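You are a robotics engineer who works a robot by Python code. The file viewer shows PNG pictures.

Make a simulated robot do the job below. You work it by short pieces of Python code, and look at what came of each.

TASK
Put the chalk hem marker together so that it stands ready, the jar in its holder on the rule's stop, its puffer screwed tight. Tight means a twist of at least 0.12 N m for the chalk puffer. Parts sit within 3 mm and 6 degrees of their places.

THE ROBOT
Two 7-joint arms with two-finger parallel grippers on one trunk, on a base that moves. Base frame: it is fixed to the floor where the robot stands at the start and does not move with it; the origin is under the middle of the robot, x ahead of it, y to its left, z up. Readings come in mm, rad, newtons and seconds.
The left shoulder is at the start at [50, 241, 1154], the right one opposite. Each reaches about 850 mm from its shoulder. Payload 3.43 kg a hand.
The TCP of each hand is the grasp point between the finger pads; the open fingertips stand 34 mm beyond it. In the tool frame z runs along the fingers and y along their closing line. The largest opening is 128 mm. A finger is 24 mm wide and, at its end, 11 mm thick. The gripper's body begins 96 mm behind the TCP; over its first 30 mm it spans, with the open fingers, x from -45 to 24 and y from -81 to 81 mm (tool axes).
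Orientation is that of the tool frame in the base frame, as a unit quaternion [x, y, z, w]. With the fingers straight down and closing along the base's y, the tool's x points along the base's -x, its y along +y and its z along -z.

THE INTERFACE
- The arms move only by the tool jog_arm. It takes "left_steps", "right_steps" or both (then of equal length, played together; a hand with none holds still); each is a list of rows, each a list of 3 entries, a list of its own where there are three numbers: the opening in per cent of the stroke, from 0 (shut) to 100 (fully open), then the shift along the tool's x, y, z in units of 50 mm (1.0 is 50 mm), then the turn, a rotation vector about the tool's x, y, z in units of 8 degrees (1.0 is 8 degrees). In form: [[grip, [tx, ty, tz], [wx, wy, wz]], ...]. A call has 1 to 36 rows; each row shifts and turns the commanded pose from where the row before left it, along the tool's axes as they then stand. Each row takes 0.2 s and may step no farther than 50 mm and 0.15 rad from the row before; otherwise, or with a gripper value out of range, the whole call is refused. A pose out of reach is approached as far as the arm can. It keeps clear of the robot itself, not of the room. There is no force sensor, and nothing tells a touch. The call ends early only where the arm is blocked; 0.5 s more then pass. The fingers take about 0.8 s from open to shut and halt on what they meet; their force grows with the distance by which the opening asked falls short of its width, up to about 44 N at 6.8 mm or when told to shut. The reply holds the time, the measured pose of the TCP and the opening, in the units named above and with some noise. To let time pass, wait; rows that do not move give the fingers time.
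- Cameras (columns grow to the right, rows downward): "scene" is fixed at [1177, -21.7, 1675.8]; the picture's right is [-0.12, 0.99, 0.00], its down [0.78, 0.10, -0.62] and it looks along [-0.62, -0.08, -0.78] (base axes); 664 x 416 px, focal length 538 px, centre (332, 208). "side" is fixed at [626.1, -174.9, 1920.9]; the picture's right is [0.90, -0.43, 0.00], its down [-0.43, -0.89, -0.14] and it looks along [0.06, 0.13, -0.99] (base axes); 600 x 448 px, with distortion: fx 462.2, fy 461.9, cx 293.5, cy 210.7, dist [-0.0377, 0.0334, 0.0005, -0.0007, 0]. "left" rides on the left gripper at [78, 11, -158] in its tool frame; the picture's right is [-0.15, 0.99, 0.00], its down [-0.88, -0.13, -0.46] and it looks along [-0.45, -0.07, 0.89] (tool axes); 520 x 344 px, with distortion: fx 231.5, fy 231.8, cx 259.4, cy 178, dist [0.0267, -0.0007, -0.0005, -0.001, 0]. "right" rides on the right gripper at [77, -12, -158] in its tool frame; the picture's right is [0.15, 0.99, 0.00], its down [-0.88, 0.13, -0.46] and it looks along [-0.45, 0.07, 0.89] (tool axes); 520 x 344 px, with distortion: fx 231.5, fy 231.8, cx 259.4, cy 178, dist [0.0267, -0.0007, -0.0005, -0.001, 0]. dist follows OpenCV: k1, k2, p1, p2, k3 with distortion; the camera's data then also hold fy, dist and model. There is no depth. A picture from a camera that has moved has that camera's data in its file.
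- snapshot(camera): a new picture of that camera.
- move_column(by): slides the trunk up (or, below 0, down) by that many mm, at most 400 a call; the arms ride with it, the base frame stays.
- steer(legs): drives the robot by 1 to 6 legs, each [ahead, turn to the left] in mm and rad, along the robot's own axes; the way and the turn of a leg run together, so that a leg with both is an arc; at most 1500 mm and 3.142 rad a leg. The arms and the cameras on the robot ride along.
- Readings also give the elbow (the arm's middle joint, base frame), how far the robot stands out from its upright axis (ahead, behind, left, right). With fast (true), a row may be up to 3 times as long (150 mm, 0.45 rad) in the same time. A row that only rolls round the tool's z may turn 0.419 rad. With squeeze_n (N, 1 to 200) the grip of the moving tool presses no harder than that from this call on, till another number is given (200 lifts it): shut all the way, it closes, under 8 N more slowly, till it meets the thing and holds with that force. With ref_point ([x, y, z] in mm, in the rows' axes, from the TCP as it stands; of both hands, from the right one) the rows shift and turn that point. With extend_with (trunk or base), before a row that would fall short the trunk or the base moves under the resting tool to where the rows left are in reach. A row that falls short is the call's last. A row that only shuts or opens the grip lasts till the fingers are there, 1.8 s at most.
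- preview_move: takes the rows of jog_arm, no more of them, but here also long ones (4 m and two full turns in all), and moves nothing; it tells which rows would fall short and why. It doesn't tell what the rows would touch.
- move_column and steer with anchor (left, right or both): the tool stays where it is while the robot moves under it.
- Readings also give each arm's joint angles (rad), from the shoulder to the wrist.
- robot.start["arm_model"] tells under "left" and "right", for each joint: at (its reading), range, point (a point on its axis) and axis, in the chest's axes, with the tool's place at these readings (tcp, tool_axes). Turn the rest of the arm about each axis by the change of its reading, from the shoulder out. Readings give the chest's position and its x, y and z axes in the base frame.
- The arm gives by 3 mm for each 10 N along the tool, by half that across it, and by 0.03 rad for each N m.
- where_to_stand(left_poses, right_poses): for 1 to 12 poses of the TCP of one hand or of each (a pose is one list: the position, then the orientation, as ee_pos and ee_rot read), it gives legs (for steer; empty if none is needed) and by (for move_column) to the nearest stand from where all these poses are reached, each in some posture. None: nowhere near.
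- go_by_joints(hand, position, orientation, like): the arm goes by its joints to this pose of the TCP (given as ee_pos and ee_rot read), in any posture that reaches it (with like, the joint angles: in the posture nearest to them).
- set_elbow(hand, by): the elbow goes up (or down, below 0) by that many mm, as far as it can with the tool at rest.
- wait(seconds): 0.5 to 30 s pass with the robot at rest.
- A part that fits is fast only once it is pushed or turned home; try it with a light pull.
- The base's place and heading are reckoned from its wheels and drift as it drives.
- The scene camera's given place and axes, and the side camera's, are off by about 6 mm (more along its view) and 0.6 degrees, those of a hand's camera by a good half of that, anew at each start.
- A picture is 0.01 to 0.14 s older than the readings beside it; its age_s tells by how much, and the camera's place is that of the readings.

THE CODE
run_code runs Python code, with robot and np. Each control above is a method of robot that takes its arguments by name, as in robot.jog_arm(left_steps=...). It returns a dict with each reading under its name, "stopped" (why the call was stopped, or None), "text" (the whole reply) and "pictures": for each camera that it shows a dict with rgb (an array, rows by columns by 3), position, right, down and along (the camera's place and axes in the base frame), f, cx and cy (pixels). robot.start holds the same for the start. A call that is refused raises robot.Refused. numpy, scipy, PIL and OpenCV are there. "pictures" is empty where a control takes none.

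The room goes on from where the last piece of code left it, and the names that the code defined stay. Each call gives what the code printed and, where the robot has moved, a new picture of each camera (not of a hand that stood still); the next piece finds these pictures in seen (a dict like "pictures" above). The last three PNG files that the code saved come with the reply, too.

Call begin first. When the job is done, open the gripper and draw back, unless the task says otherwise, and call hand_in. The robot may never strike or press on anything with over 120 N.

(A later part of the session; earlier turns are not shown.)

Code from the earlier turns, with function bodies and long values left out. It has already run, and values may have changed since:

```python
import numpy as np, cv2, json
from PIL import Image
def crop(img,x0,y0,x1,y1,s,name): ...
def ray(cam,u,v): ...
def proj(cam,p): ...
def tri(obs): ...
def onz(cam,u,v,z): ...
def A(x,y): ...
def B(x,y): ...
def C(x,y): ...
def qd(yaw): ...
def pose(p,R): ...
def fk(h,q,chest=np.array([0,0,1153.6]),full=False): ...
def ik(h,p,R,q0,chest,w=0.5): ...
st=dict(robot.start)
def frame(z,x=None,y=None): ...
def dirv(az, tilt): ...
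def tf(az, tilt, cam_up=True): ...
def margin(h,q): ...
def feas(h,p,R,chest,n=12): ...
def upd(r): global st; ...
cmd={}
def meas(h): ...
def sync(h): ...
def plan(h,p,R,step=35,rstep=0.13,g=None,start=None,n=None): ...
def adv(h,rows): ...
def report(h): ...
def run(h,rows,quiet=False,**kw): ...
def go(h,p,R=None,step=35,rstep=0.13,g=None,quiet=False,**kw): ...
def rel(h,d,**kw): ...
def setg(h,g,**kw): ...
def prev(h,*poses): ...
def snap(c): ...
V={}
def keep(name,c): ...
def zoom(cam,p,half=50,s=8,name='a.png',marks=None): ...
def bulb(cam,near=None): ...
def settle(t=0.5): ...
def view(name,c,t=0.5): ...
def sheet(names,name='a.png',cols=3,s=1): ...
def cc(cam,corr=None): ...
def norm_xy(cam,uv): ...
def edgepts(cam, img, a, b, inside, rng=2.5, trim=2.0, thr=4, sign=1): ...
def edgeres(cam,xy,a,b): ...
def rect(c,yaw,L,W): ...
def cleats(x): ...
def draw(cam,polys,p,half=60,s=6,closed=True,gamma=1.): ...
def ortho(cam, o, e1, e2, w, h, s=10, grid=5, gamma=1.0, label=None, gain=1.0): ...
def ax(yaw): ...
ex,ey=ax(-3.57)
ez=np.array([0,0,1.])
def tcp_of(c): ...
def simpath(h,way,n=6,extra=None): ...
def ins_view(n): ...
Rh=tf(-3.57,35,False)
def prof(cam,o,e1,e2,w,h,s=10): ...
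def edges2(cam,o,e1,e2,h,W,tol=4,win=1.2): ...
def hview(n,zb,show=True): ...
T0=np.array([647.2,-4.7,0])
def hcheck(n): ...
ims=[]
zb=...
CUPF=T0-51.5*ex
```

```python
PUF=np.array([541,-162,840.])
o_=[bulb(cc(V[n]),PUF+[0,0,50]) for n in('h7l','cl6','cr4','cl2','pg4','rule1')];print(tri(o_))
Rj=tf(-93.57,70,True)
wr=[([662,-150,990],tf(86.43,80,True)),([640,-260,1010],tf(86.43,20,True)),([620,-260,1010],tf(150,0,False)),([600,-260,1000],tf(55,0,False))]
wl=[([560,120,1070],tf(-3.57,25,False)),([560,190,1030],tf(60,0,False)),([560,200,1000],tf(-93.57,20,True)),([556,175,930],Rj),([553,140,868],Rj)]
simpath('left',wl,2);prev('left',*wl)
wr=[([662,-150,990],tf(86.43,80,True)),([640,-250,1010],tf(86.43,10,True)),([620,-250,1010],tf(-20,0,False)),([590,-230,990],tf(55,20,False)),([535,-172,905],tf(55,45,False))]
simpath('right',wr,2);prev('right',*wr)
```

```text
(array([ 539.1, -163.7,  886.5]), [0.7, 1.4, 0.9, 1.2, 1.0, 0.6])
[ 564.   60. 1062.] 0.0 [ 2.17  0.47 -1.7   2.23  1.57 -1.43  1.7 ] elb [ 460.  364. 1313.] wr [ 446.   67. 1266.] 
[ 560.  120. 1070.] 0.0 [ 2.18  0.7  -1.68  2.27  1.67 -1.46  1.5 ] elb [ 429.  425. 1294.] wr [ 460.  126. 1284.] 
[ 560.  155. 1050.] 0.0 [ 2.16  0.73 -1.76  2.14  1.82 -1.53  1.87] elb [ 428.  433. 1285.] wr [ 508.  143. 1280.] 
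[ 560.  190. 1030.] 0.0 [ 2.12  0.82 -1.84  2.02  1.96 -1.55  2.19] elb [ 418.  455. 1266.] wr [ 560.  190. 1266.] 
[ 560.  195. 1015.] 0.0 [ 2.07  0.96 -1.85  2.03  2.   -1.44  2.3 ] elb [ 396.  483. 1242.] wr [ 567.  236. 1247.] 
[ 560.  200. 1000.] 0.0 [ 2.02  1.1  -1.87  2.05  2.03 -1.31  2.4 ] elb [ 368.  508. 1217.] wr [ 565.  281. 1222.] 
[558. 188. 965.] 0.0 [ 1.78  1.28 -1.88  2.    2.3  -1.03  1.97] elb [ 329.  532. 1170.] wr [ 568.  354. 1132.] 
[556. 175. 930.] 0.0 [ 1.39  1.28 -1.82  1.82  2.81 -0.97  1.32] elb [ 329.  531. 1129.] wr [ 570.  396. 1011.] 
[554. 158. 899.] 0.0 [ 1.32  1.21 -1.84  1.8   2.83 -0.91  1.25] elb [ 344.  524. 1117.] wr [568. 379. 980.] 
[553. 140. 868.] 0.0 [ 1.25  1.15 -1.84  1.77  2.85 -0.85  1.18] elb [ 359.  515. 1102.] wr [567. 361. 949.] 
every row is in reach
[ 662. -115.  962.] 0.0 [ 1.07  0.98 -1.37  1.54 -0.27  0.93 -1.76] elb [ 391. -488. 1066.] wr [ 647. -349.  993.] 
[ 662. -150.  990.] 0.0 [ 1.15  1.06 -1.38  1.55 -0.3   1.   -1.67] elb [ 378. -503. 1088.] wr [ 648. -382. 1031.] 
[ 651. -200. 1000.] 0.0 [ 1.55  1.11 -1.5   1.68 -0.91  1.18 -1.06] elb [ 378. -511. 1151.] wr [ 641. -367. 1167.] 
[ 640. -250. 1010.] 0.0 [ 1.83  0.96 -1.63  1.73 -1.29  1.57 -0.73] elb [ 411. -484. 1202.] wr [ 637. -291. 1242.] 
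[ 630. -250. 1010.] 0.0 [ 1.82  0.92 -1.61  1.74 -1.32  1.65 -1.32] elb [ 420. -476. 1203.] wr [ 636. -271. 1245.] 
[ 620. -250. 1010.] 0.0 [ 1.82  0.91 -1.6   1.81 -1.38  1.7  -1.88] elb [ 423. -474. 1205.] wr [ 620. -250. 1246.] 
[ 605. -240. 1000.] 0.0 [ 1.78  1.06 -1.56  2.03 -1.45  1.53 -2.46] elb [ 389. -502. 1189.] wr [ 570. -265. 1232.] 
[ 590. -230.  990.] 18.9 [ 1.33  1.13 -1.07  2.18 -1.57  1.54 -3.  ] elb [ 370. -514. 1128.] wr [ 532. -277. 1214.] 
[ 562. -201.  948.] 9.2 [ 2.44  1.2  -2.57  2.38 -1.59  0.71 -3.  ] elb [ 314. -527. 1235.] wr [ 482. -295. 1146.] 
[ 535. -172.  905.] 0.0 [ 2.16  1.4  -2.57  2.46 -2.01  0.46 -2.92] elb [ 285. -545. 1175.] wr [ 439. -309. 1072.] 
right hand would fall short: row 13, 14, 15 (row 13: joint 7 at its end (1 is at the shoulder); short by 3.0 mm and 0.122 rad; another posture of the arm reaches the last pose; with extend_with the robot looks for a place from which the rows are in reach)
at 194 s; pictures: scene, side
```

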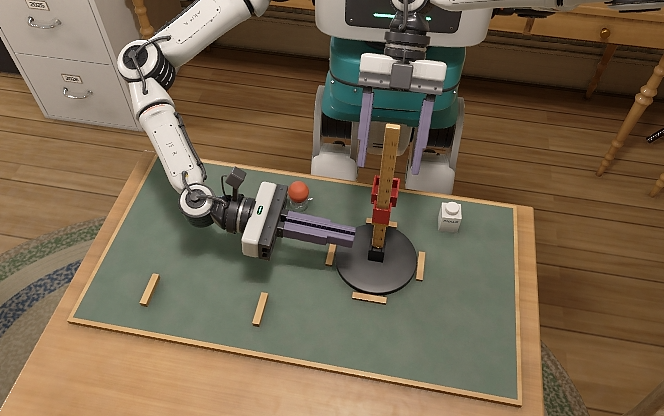

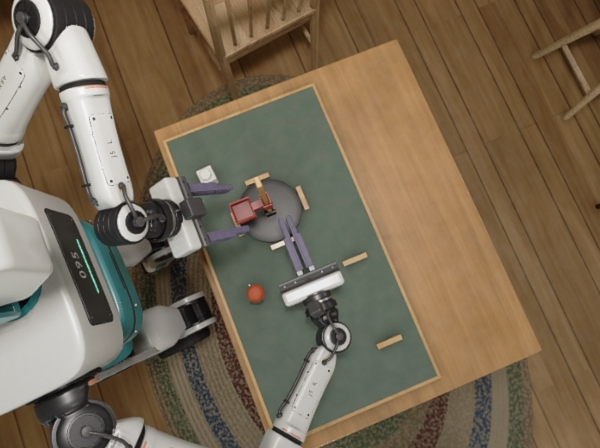

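```python
wr=[([655,-200,990],tf(86.43,80,True)),([545,-240,980],tf(86.43,85,True)),([538,-195,895],tf(86.43,85,True))]
prev('right',*wr)
go('right',*wr[0],quiet=True);go('right',*wr[1],g=100,quiet=True);view('p0','right');go('right',*wr[2],step=20)
view('p1','right')
for p,R in wl[:-1]: go('left',p,R,step=30,rstep=.11,g=70)
view('j1','left')
PUF=np.array([539.1,-163.7,840.]);JAR=np.array([553,125,840.])
sheet([ortho(cc(V['p1']),PUF+[0,0,35],ex,ez,70,100,9,grid=5,gamma=.8),ortho(cc(V['j1']),JAR+[0,0,35],-ex,ez,70,100,9,grid=5,gamma=1.2),ortho(cc(V['in1l']),JAR+[0,0,35],-ex,ez,70,100,9,grid=5,gamma=1.2)],cols=3)
```

```text
every row is in reach
right p [ 539.2 -193.9  894.3] err [ 1.2  1.1 -0.7] rerr deg [ 0.35 -0.12 -0.15] w 128.2 q [ 0.84  1.3  -1.5   1.72 -0.05  1.04 -2.21] chest z 1152.6
left p [ 560.1  118.5 1068.7] err [ 0.1 -1.5 -1.3] rerr deg [-0.37  0.28 -0.04] w 89.7 q [ 2.19  0.7  -1.69  2.27  1.68 -1.45  1.5 ] chest z 1153.7
left p [ 560.4  190.3 1029.9] err [ 0.4  0.3 -0.1] rerr deg [-0.27  0.24  0.26] w 89.7 q [ 2.13  0.83 -1.85  2.02  1.97 -1.54  2.19] chest z 1153.2
left p [558.8 200.4 998.7] err [-1.2  0.4 -1.3] rerr deg [0.04 0.15 0.25] w 89.7 q [ 2.01  1.1  -1.86  2.06  2.02 -1.31  2.41] chest z 1153.2
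left p [556.2 175.3 927.5] err [ 0.2  0.3 -2.5] rerr deg [-0.13 -0.16  0.22] w 89.7 q [ 1.38  1.28 -1.82  1.82  2.82 -0.96  1.3 ] chest z 1156.7
at 207 s; pictures: scene, right, left, side, a.png
```

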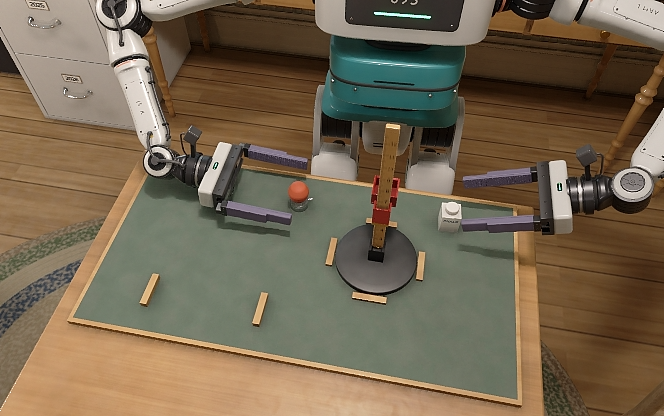

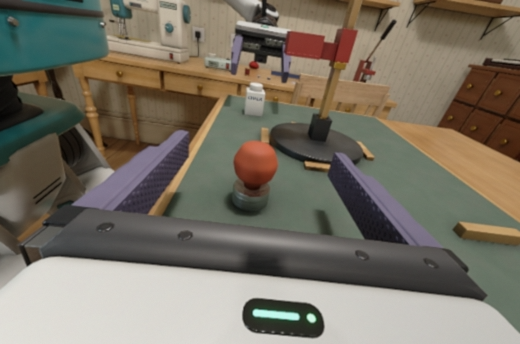

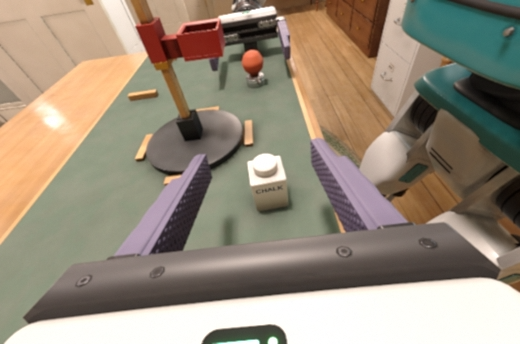

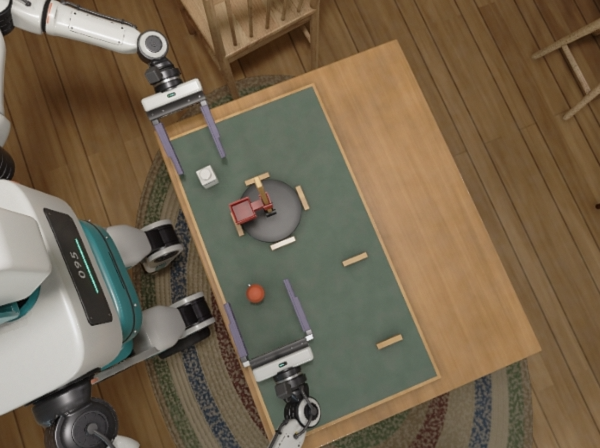

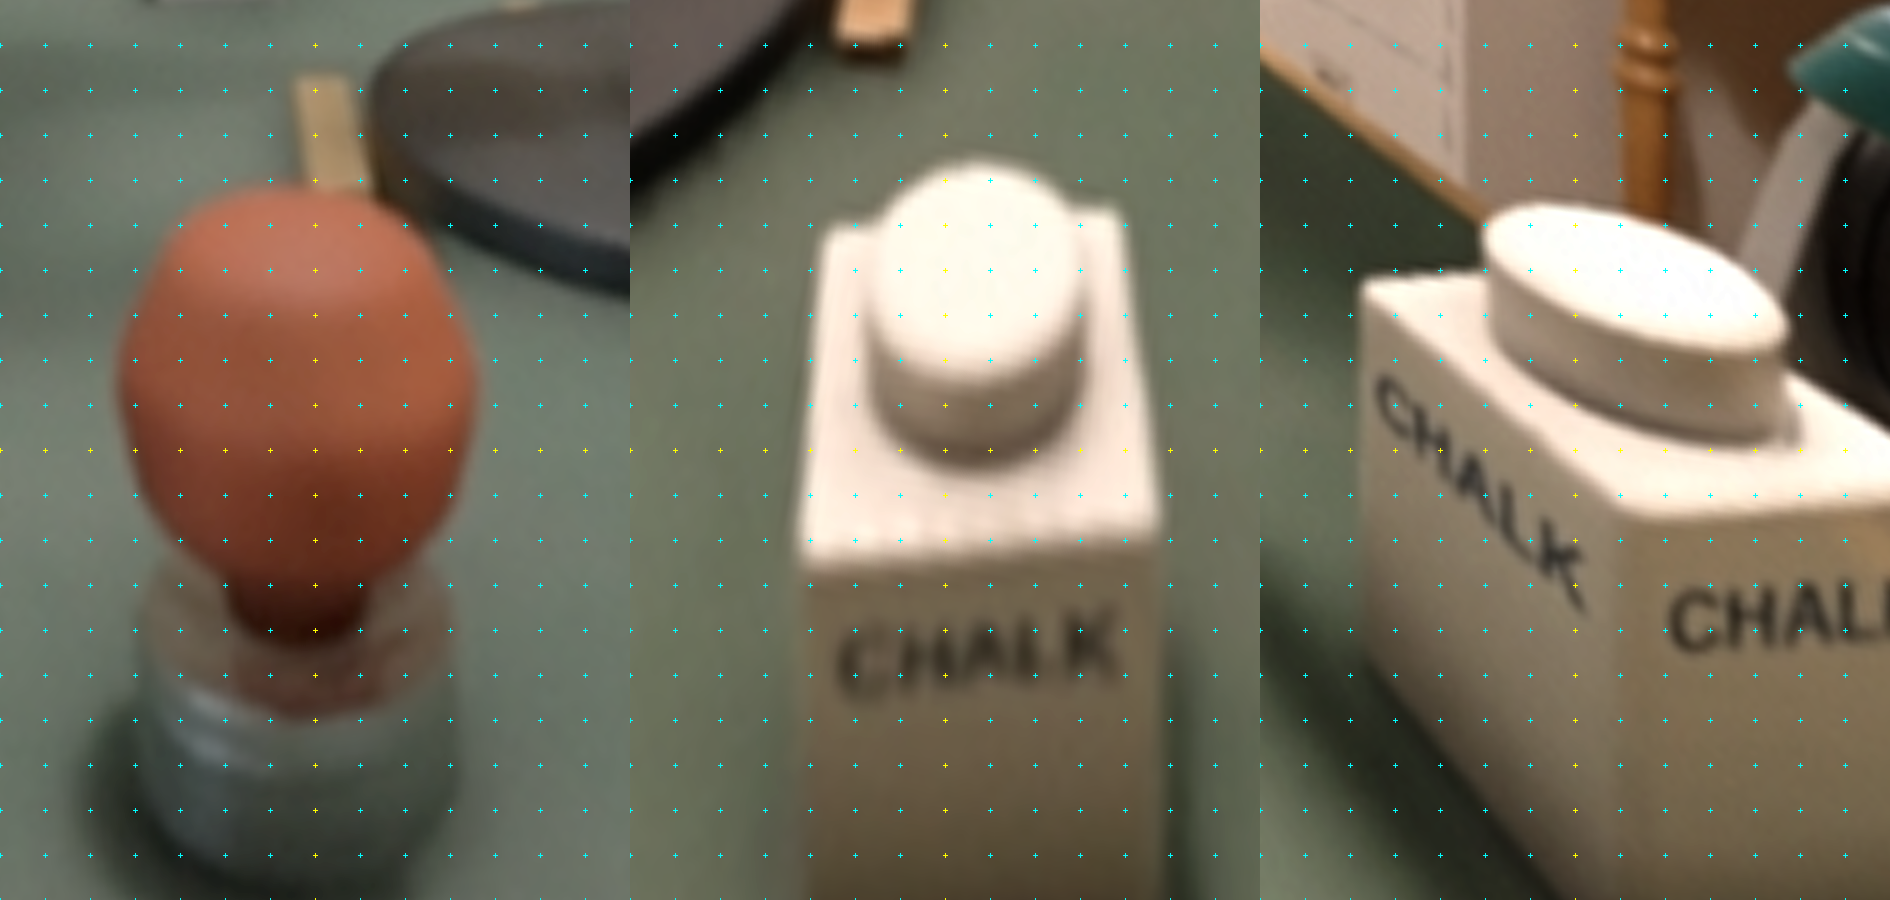

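```python
sheet([ortho(cc(V[n]),JAR+[-2,0,z],ex,ey,56,56,7,grid=5,gamma=1.6,label=n+' %d'%(840+z)) for z in(46,55) for n in('j1','in1l','cr3','cl4','ch1')],cols=5)
sheet([ortho(cc(V[n]),PUF+[0,0,35],e,ez,76,100,5,grid=5,gamma=.8,label=n) for n,e in(('p0',ex),('p1',ex),('j1',-ex),('in1l',-ex),('in2l',-ex))],'b.png',cols=5)
```

```text
at 207 s; pictures: a.png, b.png
```

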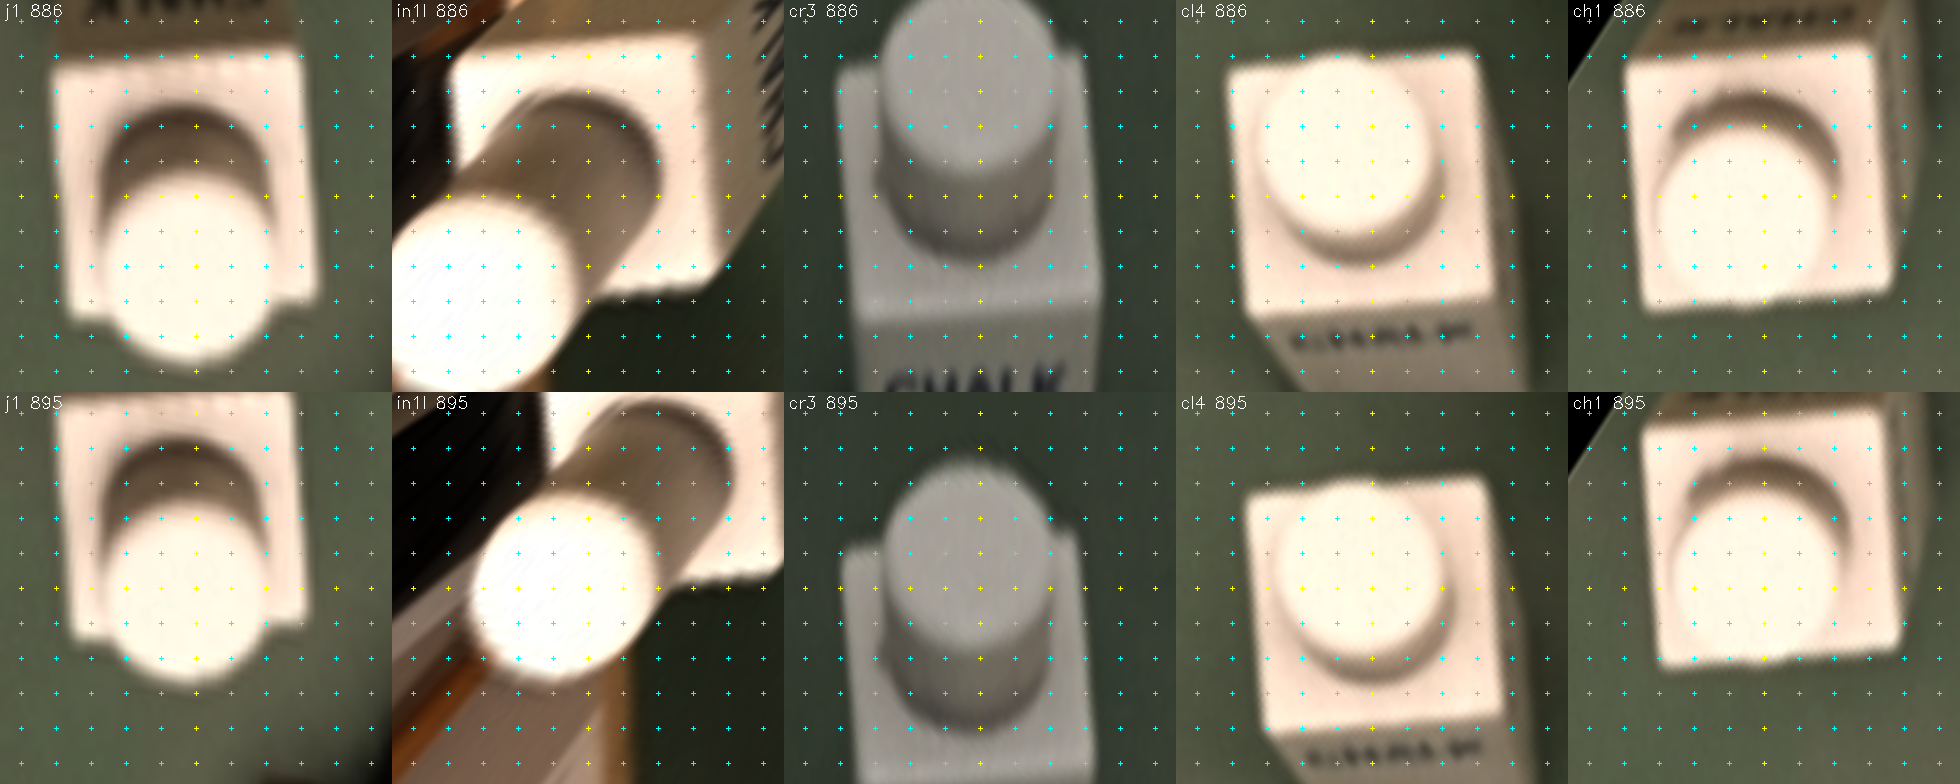

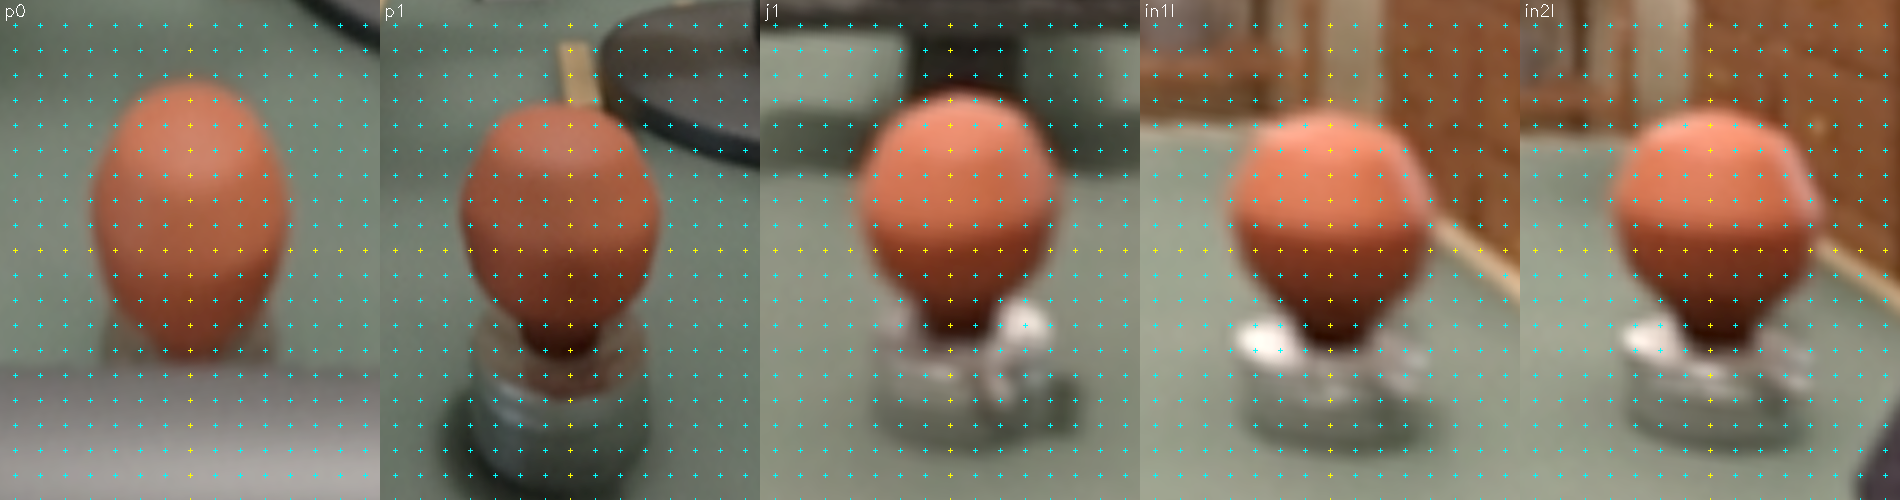

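```python
JAR=np.array([549.9,127.3,840.]);jx,jy=ax(0.9)
Rj=tf(-89.1,70,True)
pj=JAR+14*jy+[0,0,31]
prev('left',(pj+25*jy+[0,0,15],Rj),(pj,Rj))
go('left',pj+40*jy+[0,0,20],Rj,g=55,step=15)
go('left',pj,Rj,step=10)
c=view('j2','left');print(tcp_of(c)[0]-pj)
sheet([ortho(cc(c),JAR+[0,0,z],jx,jy,100,70,8,grid=5,gamma=1.4) for z in(46,56)],cols=2)
```

```text
every row is in reach
left p [548.4 180.1 889.8] err [-0.7 -1.2 -1.2] rerr deg [-0.06  0.05  0.16] w 70.0 q [ 1.18  1.31 -1.71  1.84  2.81 -0.88  1.23] chest z 1150.8
left p [548.3 141.5 869.7] err [-1.4  0.2 -1.3] rerr deg [-0.06  0.05  0.16] w 70.0 q [ 0.99  1.22 -1.55  1.86  2.72 -0.78  1.29] chest z 1150.9
[-1.63  0.88 -2.19]
at 210 s; pictures: scene, left, side, a.png
```

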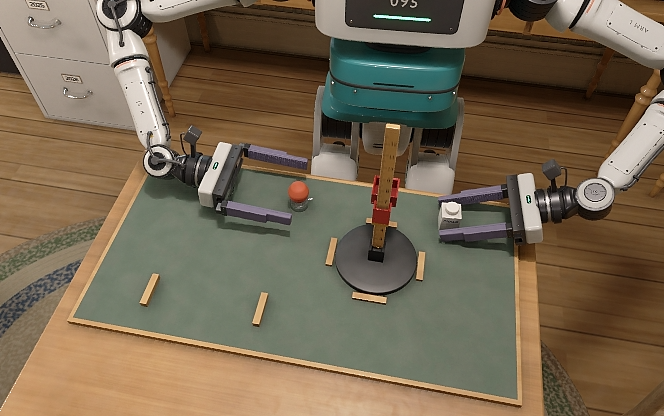

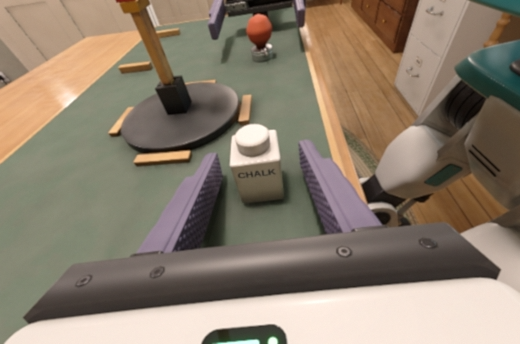

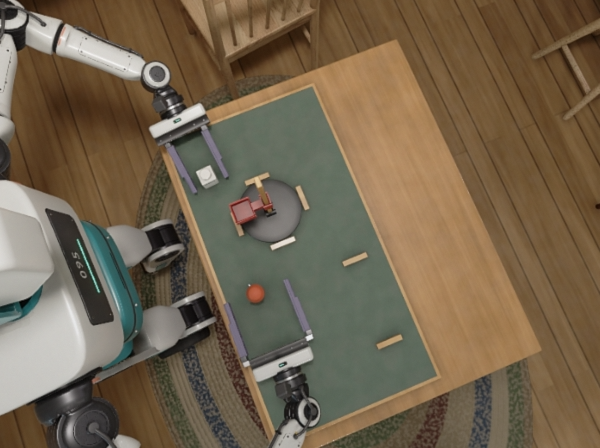

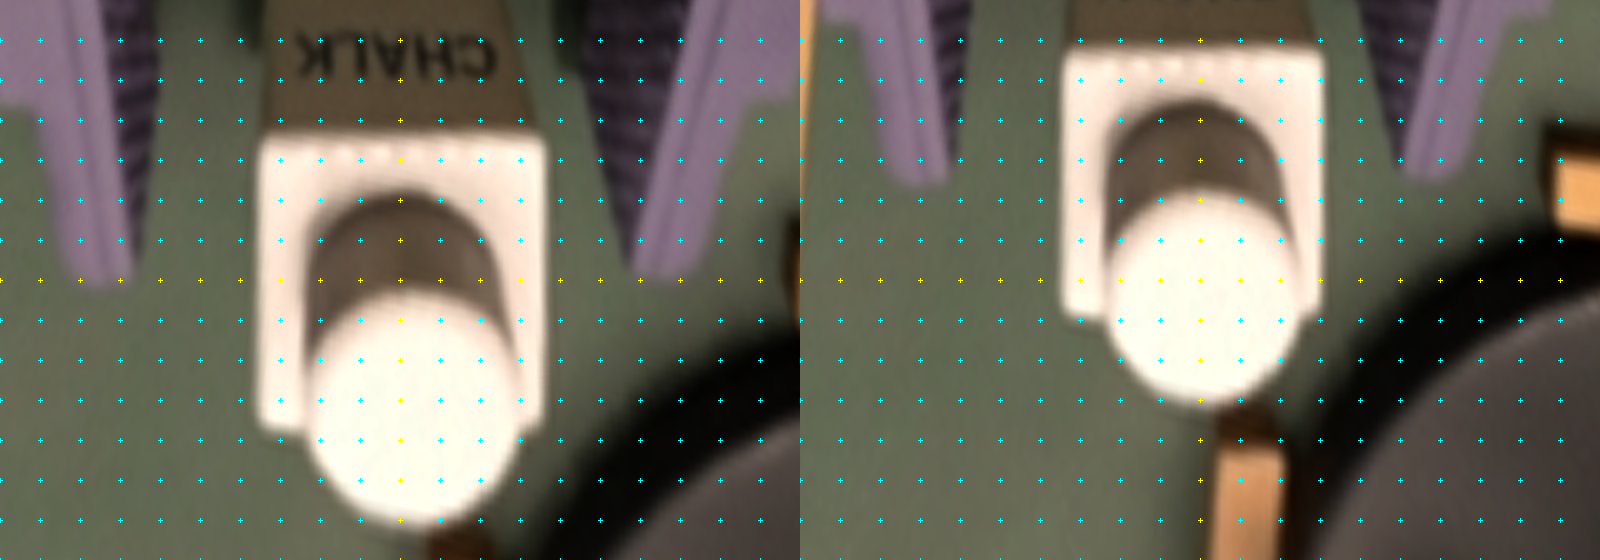

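```python
rel('left',[1.5,0,1],quiet=True)
setg('left',0,squeeze_n=200)
view('j3','left')
wr=[([545,-220,985],tf(86.43,75,True)),([545,-190,985],tf(86.43,0,True)),([545,-170,975],qd(-90)),(PUF+[0,0,110],qd(0))]
simpath('right',[wr[0],wr[1]],2)
print(np.degrees((wr[1][1]*qd(0).inv()).as_rotvec()))
wr=[wr[0],wr[1],wr[3]];prev('right',*wr)
```

```text
left p [550.3 140.7 870.2] err [-0.9 -0.6 -1.8] rerr deg [-0.01  0.    0.09] w 35.1 q [ 0.94  1.22 -1.49  1.84  2.7  -0.79  1.31] chest z 1154.9
[ 542. -208.  940.] 0.0 [ 0.95  1.41 -1.46  1.84 -0.17  1.01 -2.  ] elb [ 281. -545. 1117.] wr [ 527. -439.  981.] 
[ 545. -220.  985.] 0.0 [ 1.06  1.49 -1.39  1.91 -0.28  1.03 -1.76] elb [ 263. -550. 1137.] wr [ 531. -448. 1046.] 
[ 545. -205.  985.] 0.0 [ 1.4   1.36 -1.32  2.13 -1.1   1.18 -0.81] elb [ 307. -541. 1145.] wr [ 536. -348. 1172.] 
[ 545. -190.  985.] 0.0 [ 1.71  0.88 -1.5   2.12 -1.4   1.68 -0.25] elb [ 435. -468. 1186.] wr [ 545. -190. 1221.] 
[  0.     0.   -93.57]
every row is in reach
at 212 s; pictures: scene, left, side
```

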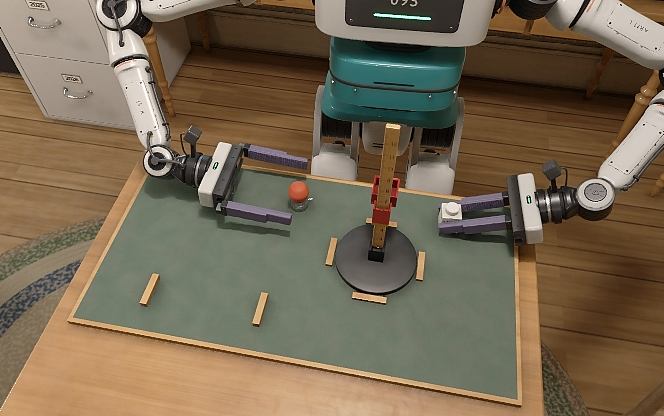

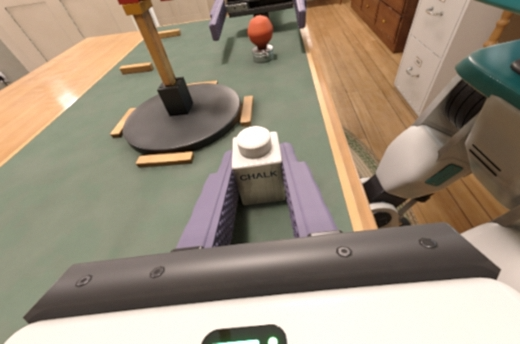

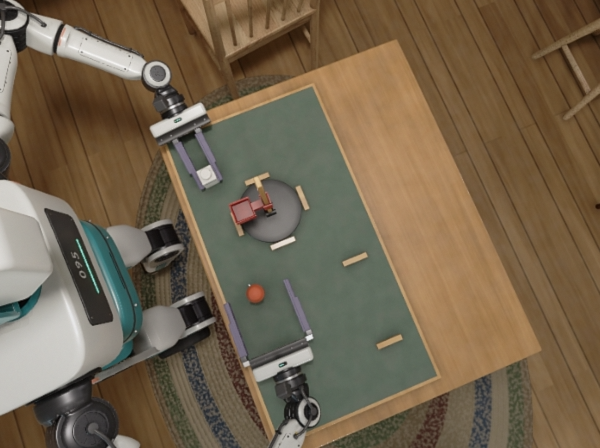

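```python
def bulbray(cam,near):
    # centre of the bulb's outline, by rays
    im=cam['rgb'].astype(float);sc=(im[...,0]-im[...,1])/(im.sum(2)+20)
    m=(sc>0.13).astype(np.uint8);n,l,s,c=cv2.connectedComponentsWithStats(m)
    d=np.linalg.norm(c-proj(cam,near)[0],axis=1);d[0]=1e9;d[s[:,4]<40]=1e9;i=np.argmin(d)
    v,u=np.nonzero(l==i);xy=norm_xy(cam,np.c_[u,v]);nr=np.linalg.norm(xy,axis=1);w=nr**-3
    dd=((xy/nr[:,None])*w[:,None]).sum(0);M=np.stack([cam['right'],cam['down'],cam['along']],1)
    uv=proj(cam,cam['position']+M@dd)[0];return cam,uv[0],uv[1]
go('right',*wr[0],quiet=True);go('right',*wr[1],quiet=True)
go('right',PUF+[0,0,105],qd(-90),g=65,quiet=True);view('p2','right')
go('right',PUF+[0,0,105],qd(0),rstep=.14);view('p3','right')
o_=[bulbray(cc(V[n]),PUF+[0,0,45]) for n in('p0','p1','p2','p3','j3')];print(tri(o_),tri(o_[:4]))
sheet([ortho(cc(V[n]),PUF+[0,0,43],ex,ey,70,70,8,grid=5,gamma=.8,label=n) for n in('p2','p3')],cols=2)
```

```text
right p [ 540.3 -164.3  945.5] err [ 1.2 -0.6  0.5] rerr deg [ 0.23  0.   -0.  ] w 83.6 q [ 1.52  0.8  -1.43  2.14 -1.55  1.68 -1.8 ] chest z 1158.0
(array([ 537.4, -164.6,  882.9]), [1.7, 1.6, 1.0, 0.5, 1.5]) (array([ 537.7, -164.2,  881.8]), [1.7, 0.9, 1.0, 0.1])
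at 221 s; pictures: scene, right, side, a.png
```

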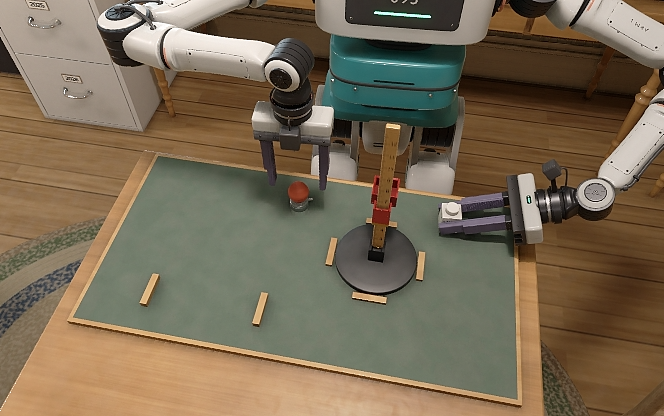

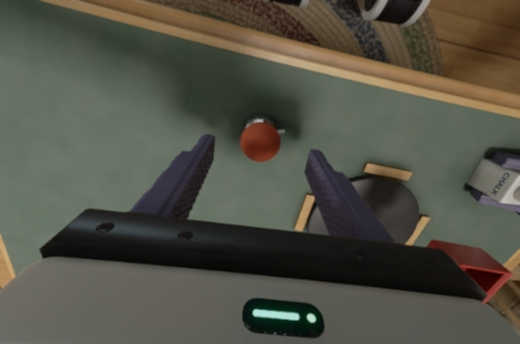

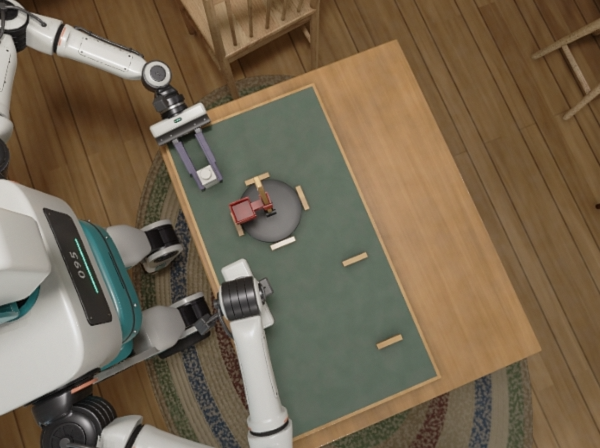

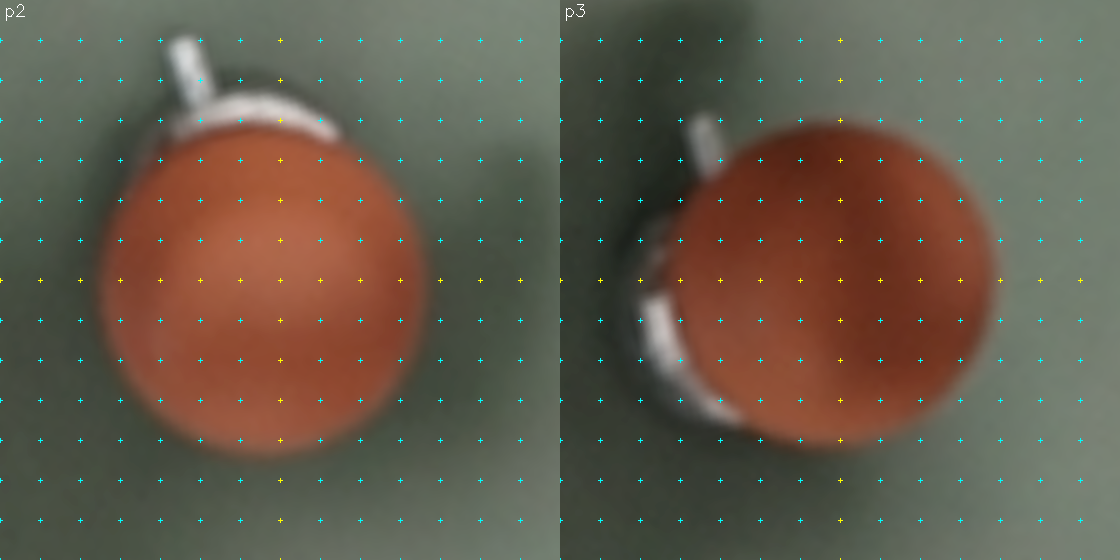

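```python
PUF=np.array([537.6,-164.3,840.])
go('right',PUF+[-0.7,0.3,60],qd(0),g=50,step=12)
c=view('p4','right');pt,Rt=tcp_of(c);print(pt-PUF)
b=onz(*bulbray(cc(c),PUF+[0,0,43]),883);print('bulb',b,'in tool',Rt.inv().apply(b-pt))
setg('right',0,squeeze_n=15)
c=view('p5','right');pt,Rt=tcp_of(c);print(pt-PUF)
rel('right',[0,0,50],step=10)
view('p6','right');view('p6l','left',0)
sheet([V[n]['rgb'][90:240,185:335] for n in('p4','p5','p6')]+[V['p6l']['rgb'][0:150,185:335]],s=3,cols=4)
```

```text
right p [ 537.1 -162.7  899.1] err [ 0.2  1.3 -0.9] rerr deg [ 0.11 -0.   -0.  ] w 63.8 q [ 1.43  0.8  -1.49  2.15 -1.66  1.6  -1.8 ] chest z 1158.0
[-0.9   1.21 60.05]
bulb [ 536.8 -164.4  883. ] in tool [-0.08 -1.39 17.05]
right p [ 537.  -162.6  899.2] err [ 0.1  1.4 -0.8] rerr deg [ 0.23 -0.   -0.  ] w 39.3 q [ 1.43  0.8  -1.49  2.15 -1.66  1.6  -1.8 ] chest z 1158.0
[-0.91  1.31 60.16]
right p [ 536.5 -163.8  949. ] err [-0.4  0.2 -1. ] rerr deg [ 0.23 -0.   -0.  ] w 39.3 q [ 1.52  0.8  -1.41  2.15 -1.54  1.69 -1.79] chest z 1158.0
at 227 s; pictures: scene, right, side, a.png
```

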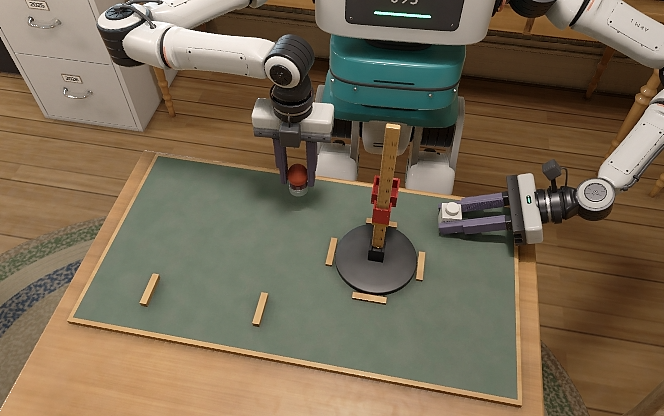

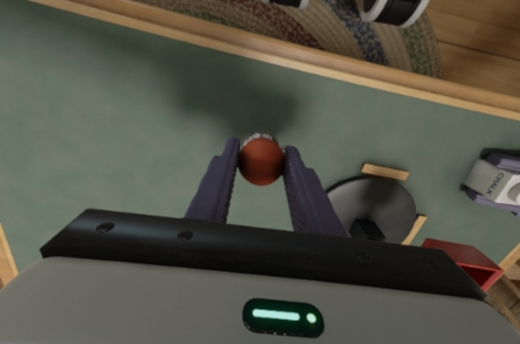

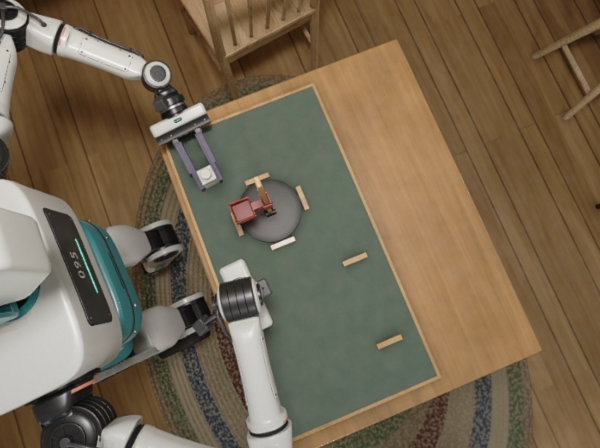

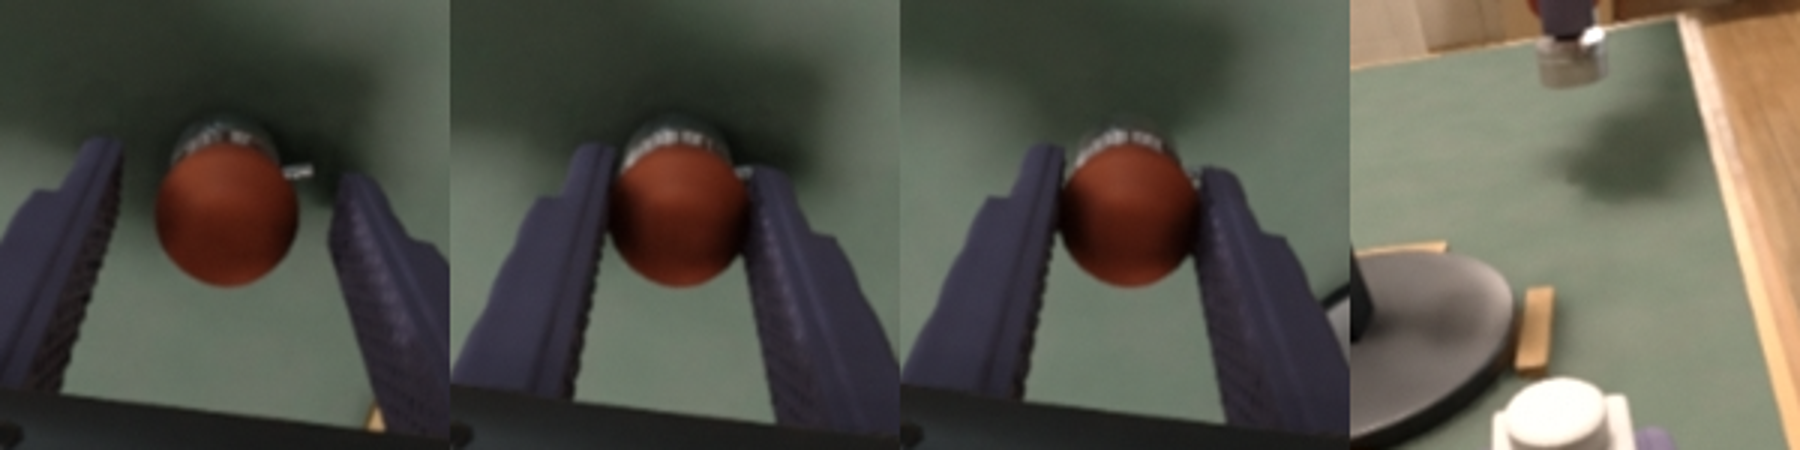

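```python
wr=[([520,-100,990],qd(0)),([520,90,990],qd(0)),(JAR+[0,0,140],qd(0))]
simpath('right',wr,2)
simpath('right',[(JAR+[0,0,110],qd(y)) for y in(0,60,100,0,-100,-200,-230)],1)
prev('right',*wr)
```

```text
[ 528. -132.  970.] 0.0 [ 1.56  0.68 -1.39  2.14 -1.48  1.72 -1.68] elb [ 476. -424. 1159.] wr [ 528. -132. 1206.] 
[ 520. -100.  990.] 0.0 [ 1.61  0.57 -1.37  2.11 -1.43  1.74 -1.59] elb [ 494. -395. 1172.] wr [ 520. -100. 1226.] 
[520.  -5. 990.] 0.0 [ 1.63  0.25 -1.41  1.9  -1.46  1.72 -1.48] elb [ 527. -302. 1179.] wr [ 520.   -5. 1226.] 
[520.  90. 990.] 0.0 [ 1.65 -0.05 -1.43  1.61 -1.48  1.7  -1.47] elb [ 530. -208. 1186.] wr [ 520.   90. 1226.] 
[535. 109. 985.] 0.0 [ 1.65 -0.11 -1.45  1.49 -1.5   1.69 -1.53] elb [ 528. -190. 1184.] wr [ 535.  109. 1221.] 
[550. 127. 980.] 0.0 [ 1.65 -0.17 -1.46  1.37 -1.52  1.68 -1.59] elb [ 524. -170. 1183.] wr [ 550.  127. 1216.] 
[550. 127. 950.] 0.0 [ 1.57 -0.17 -1.48  1.38 -1.59  1.66 -1.59] elb [ 525. -171. 1159.] wr [ 550.  127. 1186.] 
[550. 127. 950.] 0.0 [ 1.57 -0.17 -1.48  1.38 -1.59  1.66 -2.63] elb [ 525. -171. 1160.] wr [ 550.  127. 1186.] 
[550. 127. 950.] 45.6 [ 1.71 -0.13 -1.62  1.6  -1.57  1.49 -3.  ] elb [ 525. -184. 1198.] wr [ 500.  115. 1181.] 
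[550. 127. 950.] 0.0 [ 1.72 -0.17 -1.64  1.38 -1.4   1.5  -1.6 ] elb [ 522. -171. 1203.] wr [ 550.  127. 1186.] 
[550. 127. 950.] 0.0 [ 1.84 -0.19 -1.77  1.38 -1.26  1.39  0.12] elb [ 514. -167. 1235.] wr [ 550.  127. 1186.] 
[550. 127. 950.] 0.0 [ 2.05 -0.25 -1.99  1.38 -0.96  1.19  1.76] elb [ 488. -149. 1288.] wr [ 550.  127. 1186.] 
[550. 127. 950.] 0.0 [ 2.12 -0.28 -2.06  1.38 -0.86  1.13  2.23] elb [ 477. -140. 1303.] wr [ 550.  127. 1186.] 
every row is in reach
at 227 s; pictures: scene, side
```

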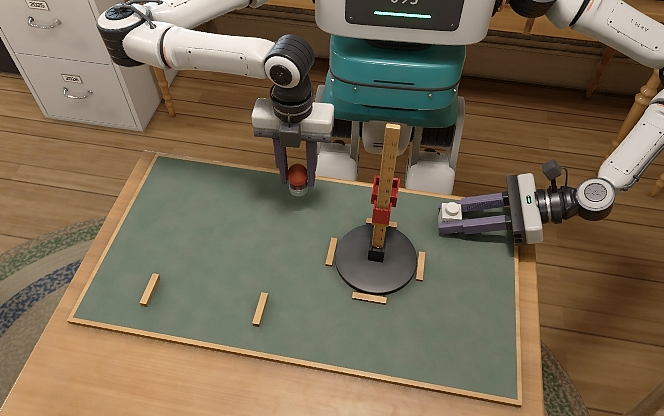

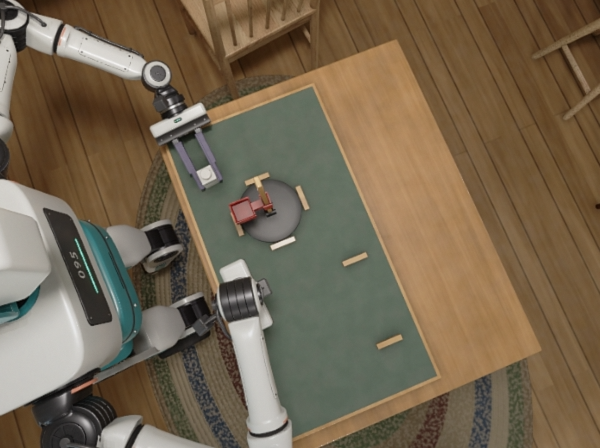

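```python
for p,R in wr: go('right',p,R,step=25,quiet=True)
go('right',JAR+[0,0,125],qd(0),step=8)
def pview(n):
    r=cc(view(n+'r','right'));l=cc(view(n+'l','left',0));sc=cc(view(n+'s','scene',0))
    p,R=tcp_of(V[n+'r']);print(n,'tcp-JAR',p-JAR,'read',meas('right')[0]-JAR,'cmd',cmd['right'][0]-JAR,'rerr',np.degrees((R*cmd['right'][1].inv()).as_rotvec()),'w',st['right_gripper_width'],'j7',st['right_joint angles'][6])
    return [ortho(l,JAR+[0,0,65],-jx,ez,70,110,8,grid=5,gamma=1.),ortho(sc,JAR+[0,0,65],jy,ez,70,110,8,grid=5,gamma=1.),ortho(r,JAR+[0,0,46],jy,-jx,70,110,8,grid=5,gamma=.8)]
sheet(pview('s1'))
```

```text
right p [551.  127.6 965. ] err [1.1 0.3 0. ] rerr deg [ 0.46 -0.11  0.11] w 39.3 q [ 1.62 -0.17 -1.48  1.38 -1.54  1.66 -1.59] chest z 1156.3
s1 tcp-JAR [  0.74   0.78 126.62] read [  0.7   0.3 125.2] cmd [  0.   0. 125.] rerr [ 0.24 -0.05  0.02] w 39.3 j7 -1.593
at 232 s; pictures: scene, right, side, a.png
```

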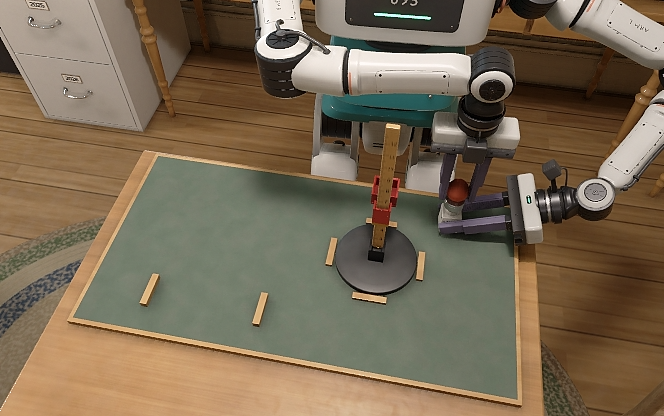

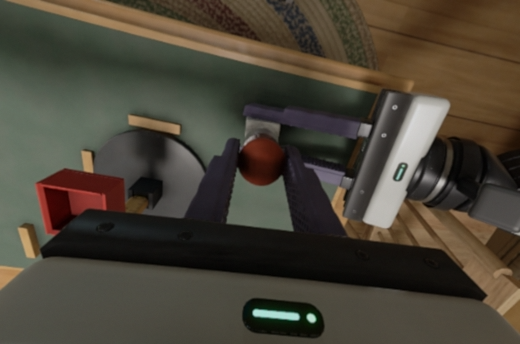

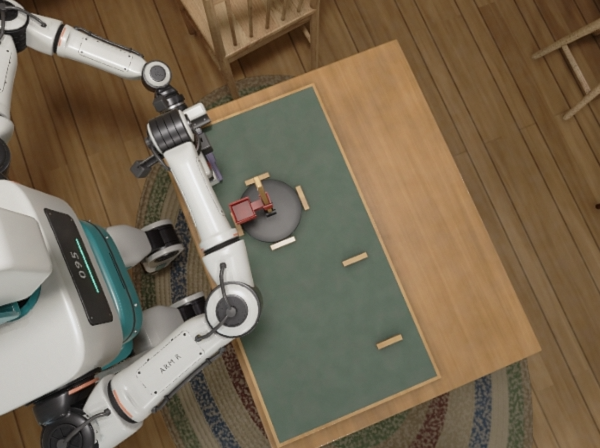

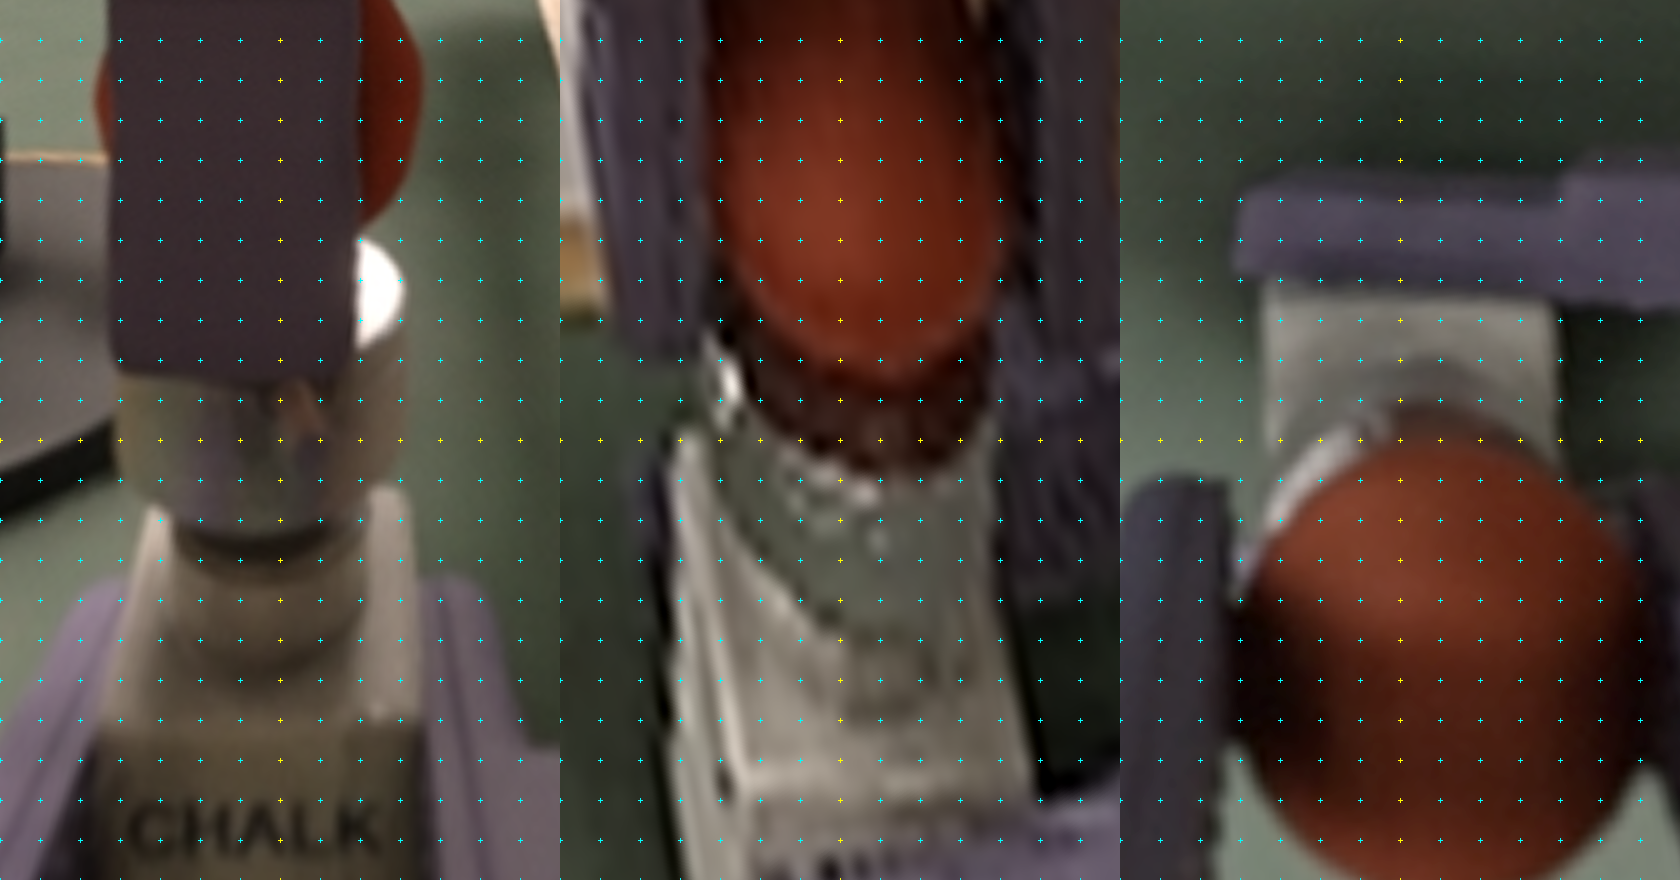

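```python
AX=JAR+[-1.1,0.7,0]
go('right',AX+[0,0,123],qd(68),rstep=.14)
sheet(pview('s2'))
```

```text
right p [549.7 127.7 963.7] err [ 0.9 -0.3  0.7] rerr deg [ 0.    0.   -0.02] w 39.3 q [ 1.62 -0.17 -1.48  1.38 -1.54  1.67 -2.78] chest z 1156.3
s2 tcp-JAR [ -1.22  -0.04 124.06] read [ -0.3   0.4 123.6] cmd [ -1.1   0.7 123. ] rerr [-0.03 -0.   -0.11] w 39.3 j7 -2.773
at 235 s; pictures: scene, right, side, a.png
```

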